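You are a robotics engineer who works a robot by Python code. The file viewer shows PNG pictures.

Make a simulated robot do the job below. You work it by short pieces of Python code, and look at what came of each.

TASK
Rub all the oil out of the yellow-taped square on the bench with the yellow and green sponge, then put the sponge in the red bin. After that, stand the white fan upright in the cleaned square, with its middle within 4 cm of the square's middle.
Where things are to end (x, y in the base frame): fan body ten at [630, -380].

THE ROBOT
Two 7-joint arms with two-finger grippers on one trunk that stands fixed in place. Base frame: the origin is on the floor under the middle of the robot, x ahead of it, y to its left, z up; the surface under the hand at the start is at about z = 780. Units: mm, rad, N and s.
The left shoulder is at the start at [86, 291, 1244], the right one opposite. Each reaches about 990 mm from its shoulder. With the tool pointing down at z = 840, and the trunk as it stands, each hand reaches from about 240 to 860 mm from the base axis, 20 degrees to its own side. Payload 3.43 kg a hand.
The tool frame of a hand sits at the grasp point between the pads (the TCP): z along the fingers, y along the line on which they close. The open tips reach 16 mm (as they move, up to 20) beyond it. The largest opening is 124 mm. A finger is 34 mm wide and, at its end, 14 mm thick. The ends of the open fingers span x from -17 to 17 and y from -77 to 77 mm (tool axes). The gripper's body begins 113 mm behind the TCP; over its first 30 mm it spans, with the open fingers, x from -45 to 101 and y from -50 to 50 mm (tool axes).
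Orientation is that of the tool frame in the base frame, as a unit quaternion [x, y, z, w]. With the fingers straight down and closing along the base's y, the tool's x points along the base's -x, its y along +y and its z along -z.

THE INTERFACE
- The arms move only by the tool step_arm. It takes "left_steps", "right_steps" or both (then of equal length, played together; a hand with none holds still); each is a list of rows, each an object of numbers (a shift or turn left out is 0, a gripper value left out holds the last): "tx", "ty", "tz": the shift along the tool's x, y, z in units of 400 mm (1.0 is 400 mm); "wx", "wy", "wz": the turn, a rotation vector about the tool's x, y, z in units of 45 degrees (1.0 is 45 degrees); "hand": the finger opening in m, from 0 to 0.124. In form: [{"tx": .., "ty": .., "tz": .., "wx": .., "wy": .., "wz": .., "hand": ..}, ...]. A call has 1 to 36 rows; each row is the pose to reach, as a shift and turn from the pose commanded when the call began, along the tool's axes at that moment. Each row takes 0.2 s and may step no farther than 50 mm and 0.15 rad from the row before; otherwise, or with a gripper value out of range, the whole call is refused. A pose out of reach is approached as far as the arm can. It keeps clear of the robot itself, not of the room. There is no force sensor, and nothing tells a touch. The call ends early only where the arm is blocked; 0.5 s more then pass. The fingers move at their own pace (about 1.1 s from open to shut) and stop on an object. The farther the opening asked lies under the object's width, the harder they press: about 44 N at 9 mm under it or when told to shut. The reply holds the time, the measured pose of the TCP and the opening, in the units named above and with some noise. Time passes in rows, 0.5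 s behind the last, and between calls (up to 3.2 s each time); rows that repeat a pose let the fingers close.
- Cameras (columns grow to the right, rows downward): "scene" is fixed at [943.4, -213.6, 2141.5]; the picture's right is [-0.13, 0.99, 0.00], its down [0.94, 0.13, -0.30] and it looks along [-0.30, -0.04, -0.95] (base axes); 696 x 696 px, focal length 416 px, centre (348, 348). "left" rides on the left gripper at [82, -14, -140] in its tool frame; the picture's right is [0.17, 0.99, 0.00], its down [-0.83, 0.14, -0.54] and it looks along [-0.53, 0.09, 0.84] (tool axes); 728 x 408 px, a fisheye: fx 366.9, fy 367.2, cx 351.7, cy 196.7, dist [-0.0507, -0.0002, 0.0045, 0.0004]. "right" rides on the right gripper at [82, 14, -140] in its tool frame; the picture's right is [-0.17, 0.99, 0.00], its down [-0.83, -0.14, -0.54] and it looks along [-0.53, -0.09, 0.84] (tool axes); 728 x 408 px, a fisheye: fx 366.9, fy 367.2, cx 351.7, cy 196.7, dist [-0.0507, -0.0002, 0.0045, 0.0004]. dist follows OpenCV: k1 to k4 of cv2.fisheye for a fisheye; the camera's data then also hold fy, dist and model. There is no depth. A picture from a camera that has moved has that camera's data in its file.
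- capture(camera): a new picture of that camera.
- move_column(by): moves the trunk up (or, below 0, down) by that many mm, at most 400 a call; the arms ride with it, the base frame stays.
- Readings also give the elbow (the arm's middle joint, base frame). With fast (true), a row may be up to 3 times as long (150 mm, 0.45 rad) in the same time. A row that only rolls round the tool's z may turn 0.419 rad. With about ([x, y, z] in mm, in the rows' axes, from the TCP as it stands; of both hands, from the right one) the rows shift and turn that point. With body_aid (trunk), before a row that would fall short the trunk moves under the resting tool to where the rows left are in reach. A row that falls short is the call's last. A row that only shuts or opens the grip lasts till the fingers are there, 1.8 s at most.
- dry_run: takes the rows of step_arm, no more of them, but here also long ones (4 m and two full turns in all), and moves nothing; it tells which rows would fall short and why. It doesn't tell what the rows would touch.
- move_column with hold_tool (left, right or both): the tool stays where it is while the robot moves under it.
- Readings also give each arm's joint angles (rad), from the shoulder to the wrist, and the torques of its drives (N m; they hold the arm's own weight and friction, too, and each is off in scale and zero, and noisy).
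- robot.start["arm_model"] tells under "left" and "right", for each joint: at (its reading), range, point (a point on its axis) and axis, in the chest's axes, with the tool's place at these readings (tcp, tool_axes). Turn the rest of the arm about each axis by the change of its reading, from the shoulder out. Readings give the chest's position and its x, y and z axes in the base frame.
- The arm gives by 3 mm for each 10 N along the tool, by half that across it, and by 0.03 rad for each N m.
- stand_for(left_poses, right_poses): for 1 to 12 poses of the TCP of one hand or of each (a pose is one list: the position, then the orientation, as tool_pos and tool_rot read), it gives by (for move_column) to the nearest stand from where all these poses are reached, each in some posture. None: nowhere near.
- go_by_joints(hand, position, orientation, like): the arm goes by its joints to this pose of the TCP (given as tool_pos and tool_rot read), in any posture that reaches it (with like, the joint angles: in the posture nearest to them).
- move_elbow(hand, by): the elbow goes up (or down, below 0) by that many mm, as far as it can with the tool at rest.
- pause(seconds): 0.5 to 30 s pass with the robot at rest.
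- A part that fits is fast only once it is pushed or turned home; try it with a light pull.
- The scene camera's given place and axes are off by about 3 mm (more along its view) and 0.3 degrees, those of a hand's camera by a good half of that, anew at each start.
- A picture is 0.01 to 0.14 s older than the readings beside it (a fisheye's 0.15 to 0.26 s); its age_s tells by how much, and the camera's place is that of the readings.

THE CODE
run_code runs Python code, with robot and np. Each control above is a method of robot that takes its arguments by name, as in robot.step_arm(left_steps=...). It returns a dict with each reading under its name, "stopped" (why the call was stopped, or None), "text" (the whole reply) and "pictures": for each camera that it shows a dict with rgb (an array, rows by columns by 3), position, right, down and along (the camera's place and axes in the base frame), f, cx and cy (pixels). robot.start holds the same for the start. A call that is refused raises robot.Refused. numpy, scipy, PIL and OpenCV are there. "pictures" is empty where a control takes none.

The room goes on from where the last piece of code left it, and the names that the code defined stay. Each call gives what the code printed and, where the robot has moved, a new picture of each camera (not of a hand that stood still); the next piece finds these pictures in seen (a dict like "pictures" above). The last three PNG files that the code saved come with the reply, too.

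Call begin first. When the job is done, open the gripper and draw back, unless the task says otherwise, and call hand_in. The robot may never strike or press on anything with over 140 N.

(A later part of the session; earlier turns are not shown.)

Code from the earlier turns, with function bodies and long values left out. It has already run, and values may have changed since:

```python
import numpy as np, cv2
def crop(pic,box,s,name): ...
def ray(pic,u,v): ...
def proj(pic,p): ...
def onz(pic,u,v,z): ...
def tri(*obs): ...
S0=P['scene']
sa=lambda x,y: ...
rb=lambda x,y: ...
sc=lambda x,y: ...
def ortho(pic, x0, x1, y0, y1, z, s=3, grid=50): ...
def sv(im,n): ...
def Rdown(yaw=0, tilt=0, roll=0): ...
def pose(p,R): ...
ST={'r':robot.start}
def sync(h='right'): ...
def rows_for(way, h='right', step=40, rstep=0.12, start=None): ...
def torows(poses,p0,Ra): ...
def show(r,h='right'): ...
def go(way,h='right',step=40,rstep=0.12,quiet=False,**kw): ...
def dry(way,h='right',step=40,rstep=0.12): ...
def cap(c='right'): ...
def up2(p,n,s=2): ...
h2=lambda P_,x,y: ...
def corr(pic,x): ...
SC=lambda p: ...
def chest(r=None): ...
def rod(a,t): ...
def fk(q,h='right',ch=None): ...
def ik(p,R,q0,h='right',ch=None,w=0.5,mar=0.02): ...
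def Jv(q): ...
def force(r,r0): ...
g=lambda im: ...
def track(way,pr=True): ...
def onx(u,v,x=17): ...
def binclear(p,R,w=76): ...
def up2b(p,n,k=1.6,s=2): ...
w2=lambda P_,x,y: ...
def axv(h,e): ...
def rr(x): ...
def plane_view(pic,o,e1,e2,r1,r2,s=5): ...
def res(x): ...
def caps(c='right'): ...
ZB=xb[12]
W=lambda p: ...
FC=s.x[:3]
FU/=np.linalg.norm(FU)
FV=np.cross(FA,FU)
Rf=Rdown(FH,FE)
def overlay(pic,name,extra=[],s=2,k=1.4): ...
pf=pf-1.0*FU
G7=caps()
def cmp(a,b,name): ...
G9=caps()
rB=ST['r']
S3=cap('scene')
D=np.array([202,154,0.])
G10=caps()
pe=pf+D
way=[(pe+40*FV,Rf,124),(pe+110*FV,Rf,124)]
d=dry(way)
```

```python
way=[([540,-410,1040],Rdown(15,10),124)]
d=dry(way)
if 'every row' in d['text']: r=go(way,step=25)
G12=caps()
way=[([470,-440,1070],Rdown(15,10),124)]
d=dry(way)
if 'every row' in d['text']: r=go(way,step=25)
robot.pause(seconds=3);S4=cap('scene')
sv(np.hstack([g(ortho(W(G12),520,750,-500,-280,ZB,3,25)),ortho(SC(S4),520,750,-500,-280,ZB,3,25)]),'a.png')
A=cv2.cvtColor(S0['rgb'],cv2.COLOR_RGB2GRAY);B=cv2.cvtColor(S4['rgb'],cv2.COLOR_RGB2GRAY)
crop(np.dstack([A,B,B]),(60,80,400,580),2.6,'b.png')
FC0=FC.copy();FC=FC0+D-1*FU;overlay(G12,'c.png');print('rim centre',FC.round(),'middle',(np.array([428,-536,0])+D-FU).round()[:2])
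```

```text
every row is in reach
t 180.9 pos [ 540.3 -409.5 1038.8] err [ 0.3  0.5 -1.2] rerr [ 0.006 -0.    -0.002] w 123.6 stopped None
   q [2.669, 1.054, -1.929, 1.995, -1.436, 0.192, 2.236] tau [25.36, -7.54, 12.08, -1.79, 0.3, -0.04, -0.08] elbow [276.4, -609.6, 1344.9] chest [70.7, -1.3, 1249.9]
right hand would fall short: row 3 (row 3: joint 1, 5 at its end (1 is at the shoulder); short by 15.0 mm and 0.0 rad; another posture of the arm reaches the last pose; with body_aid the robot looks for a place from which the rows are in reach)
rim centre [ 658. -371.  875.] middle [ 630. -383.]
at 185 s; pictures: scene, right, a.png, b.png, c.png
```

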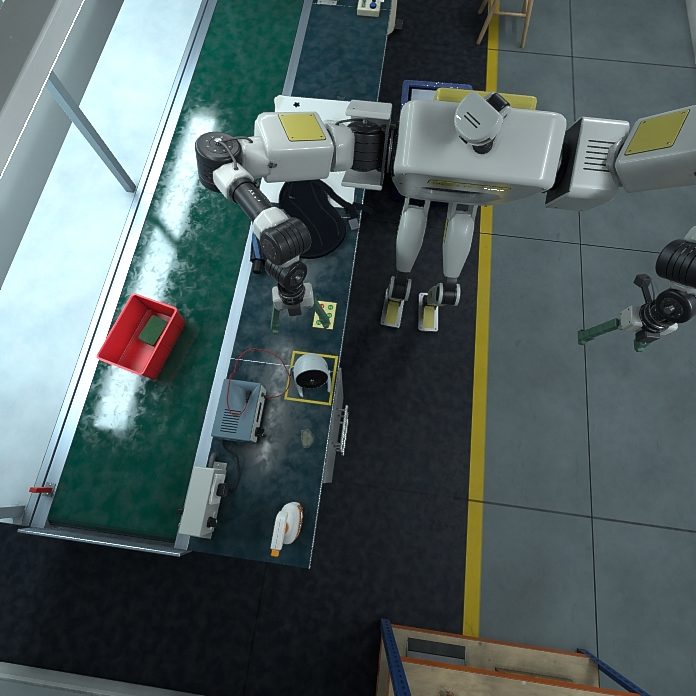

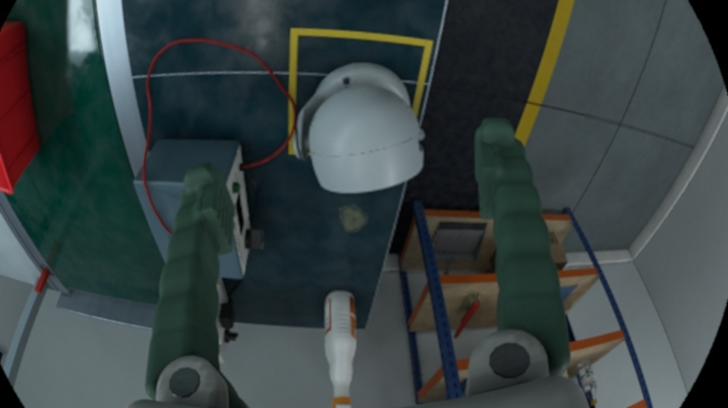

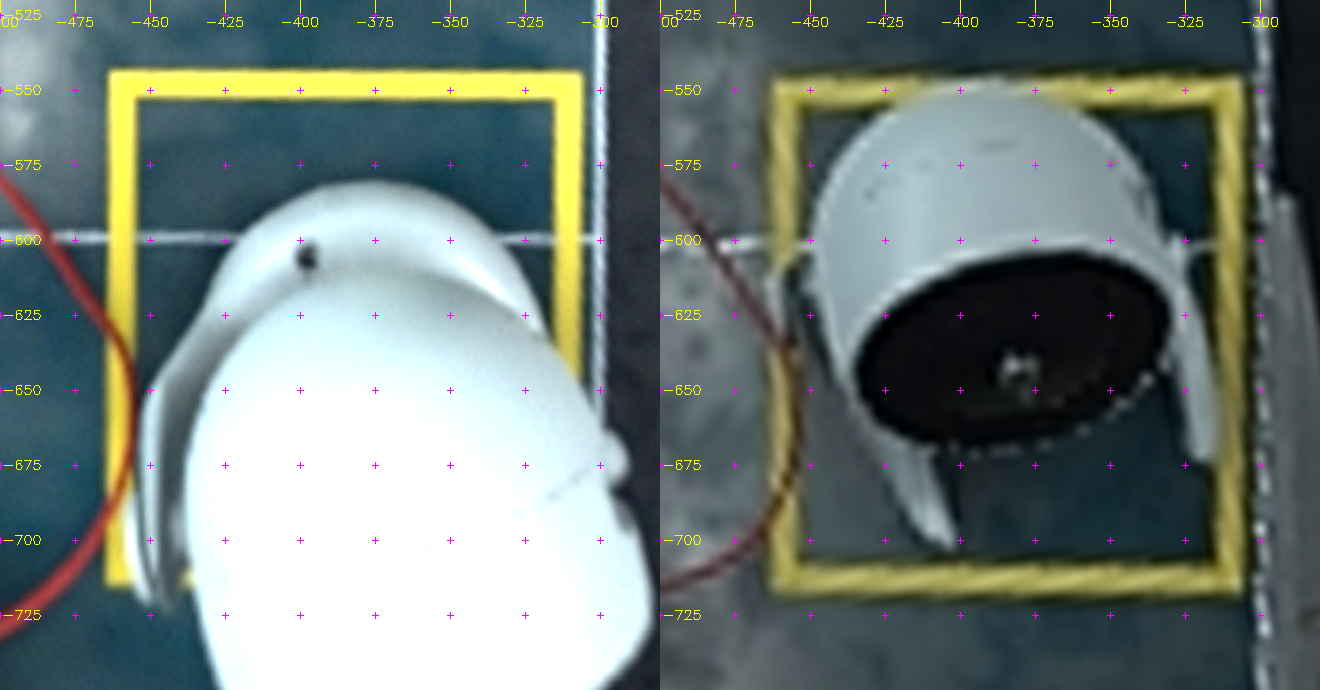

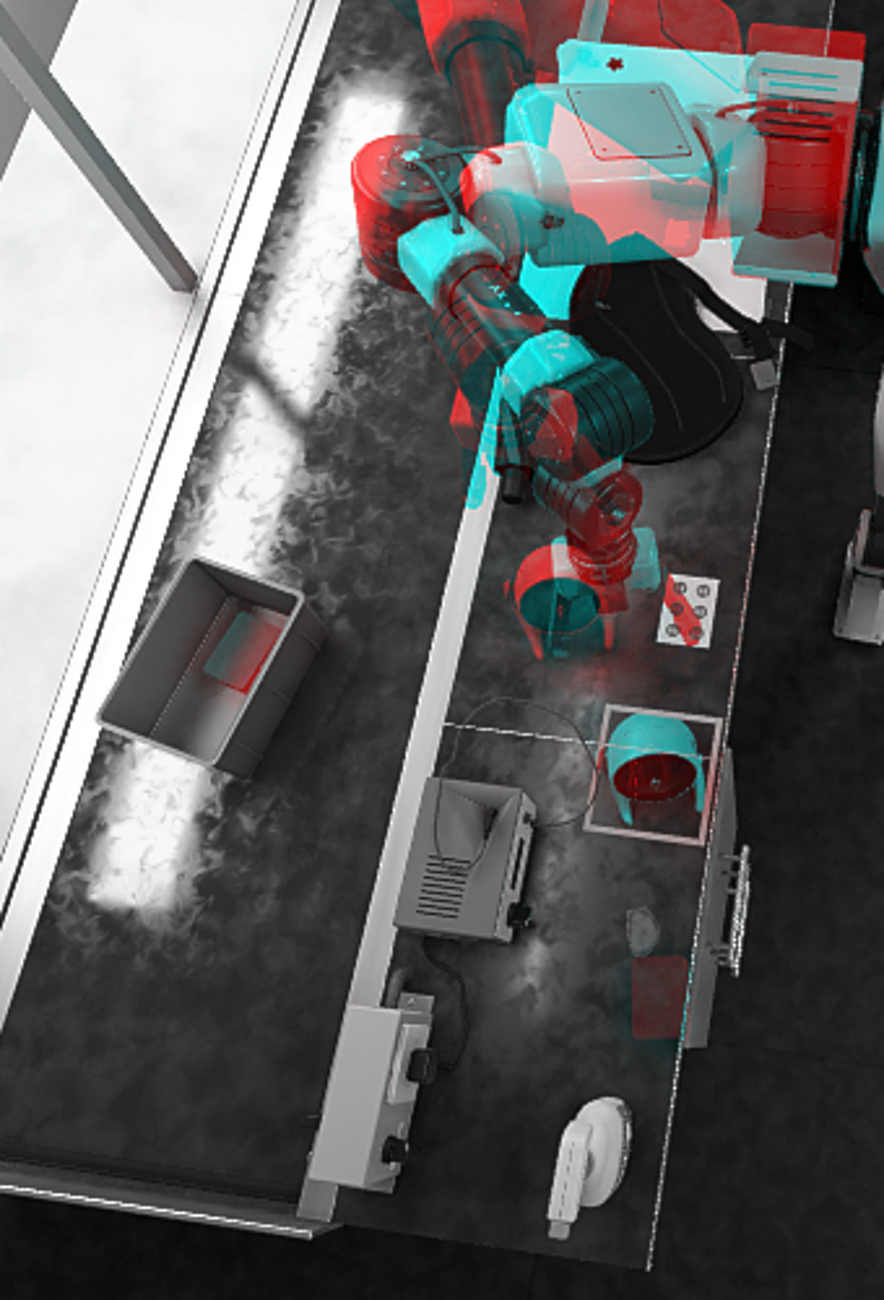

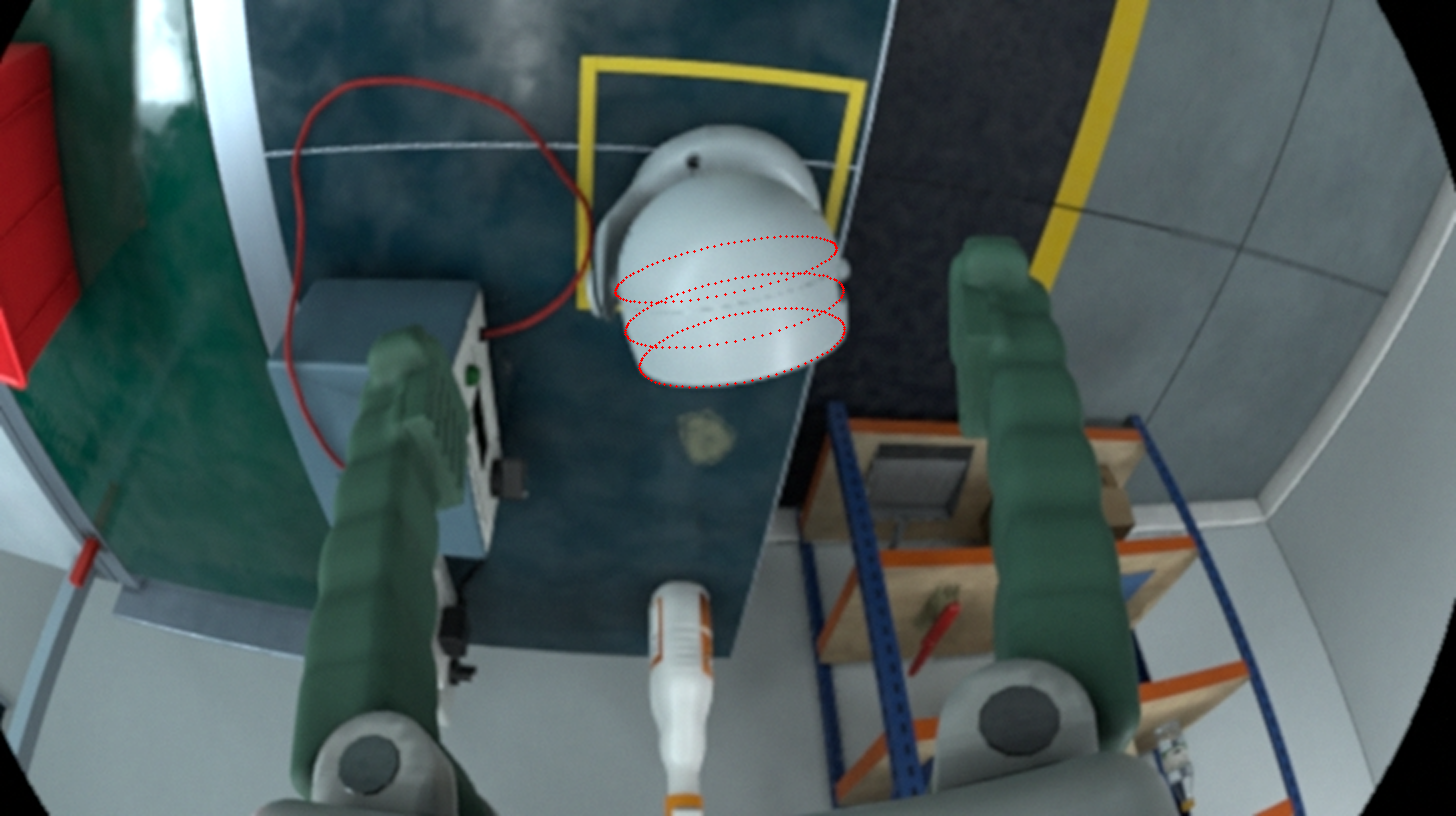

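Request:
hand_in()

```text
Handed in.
```

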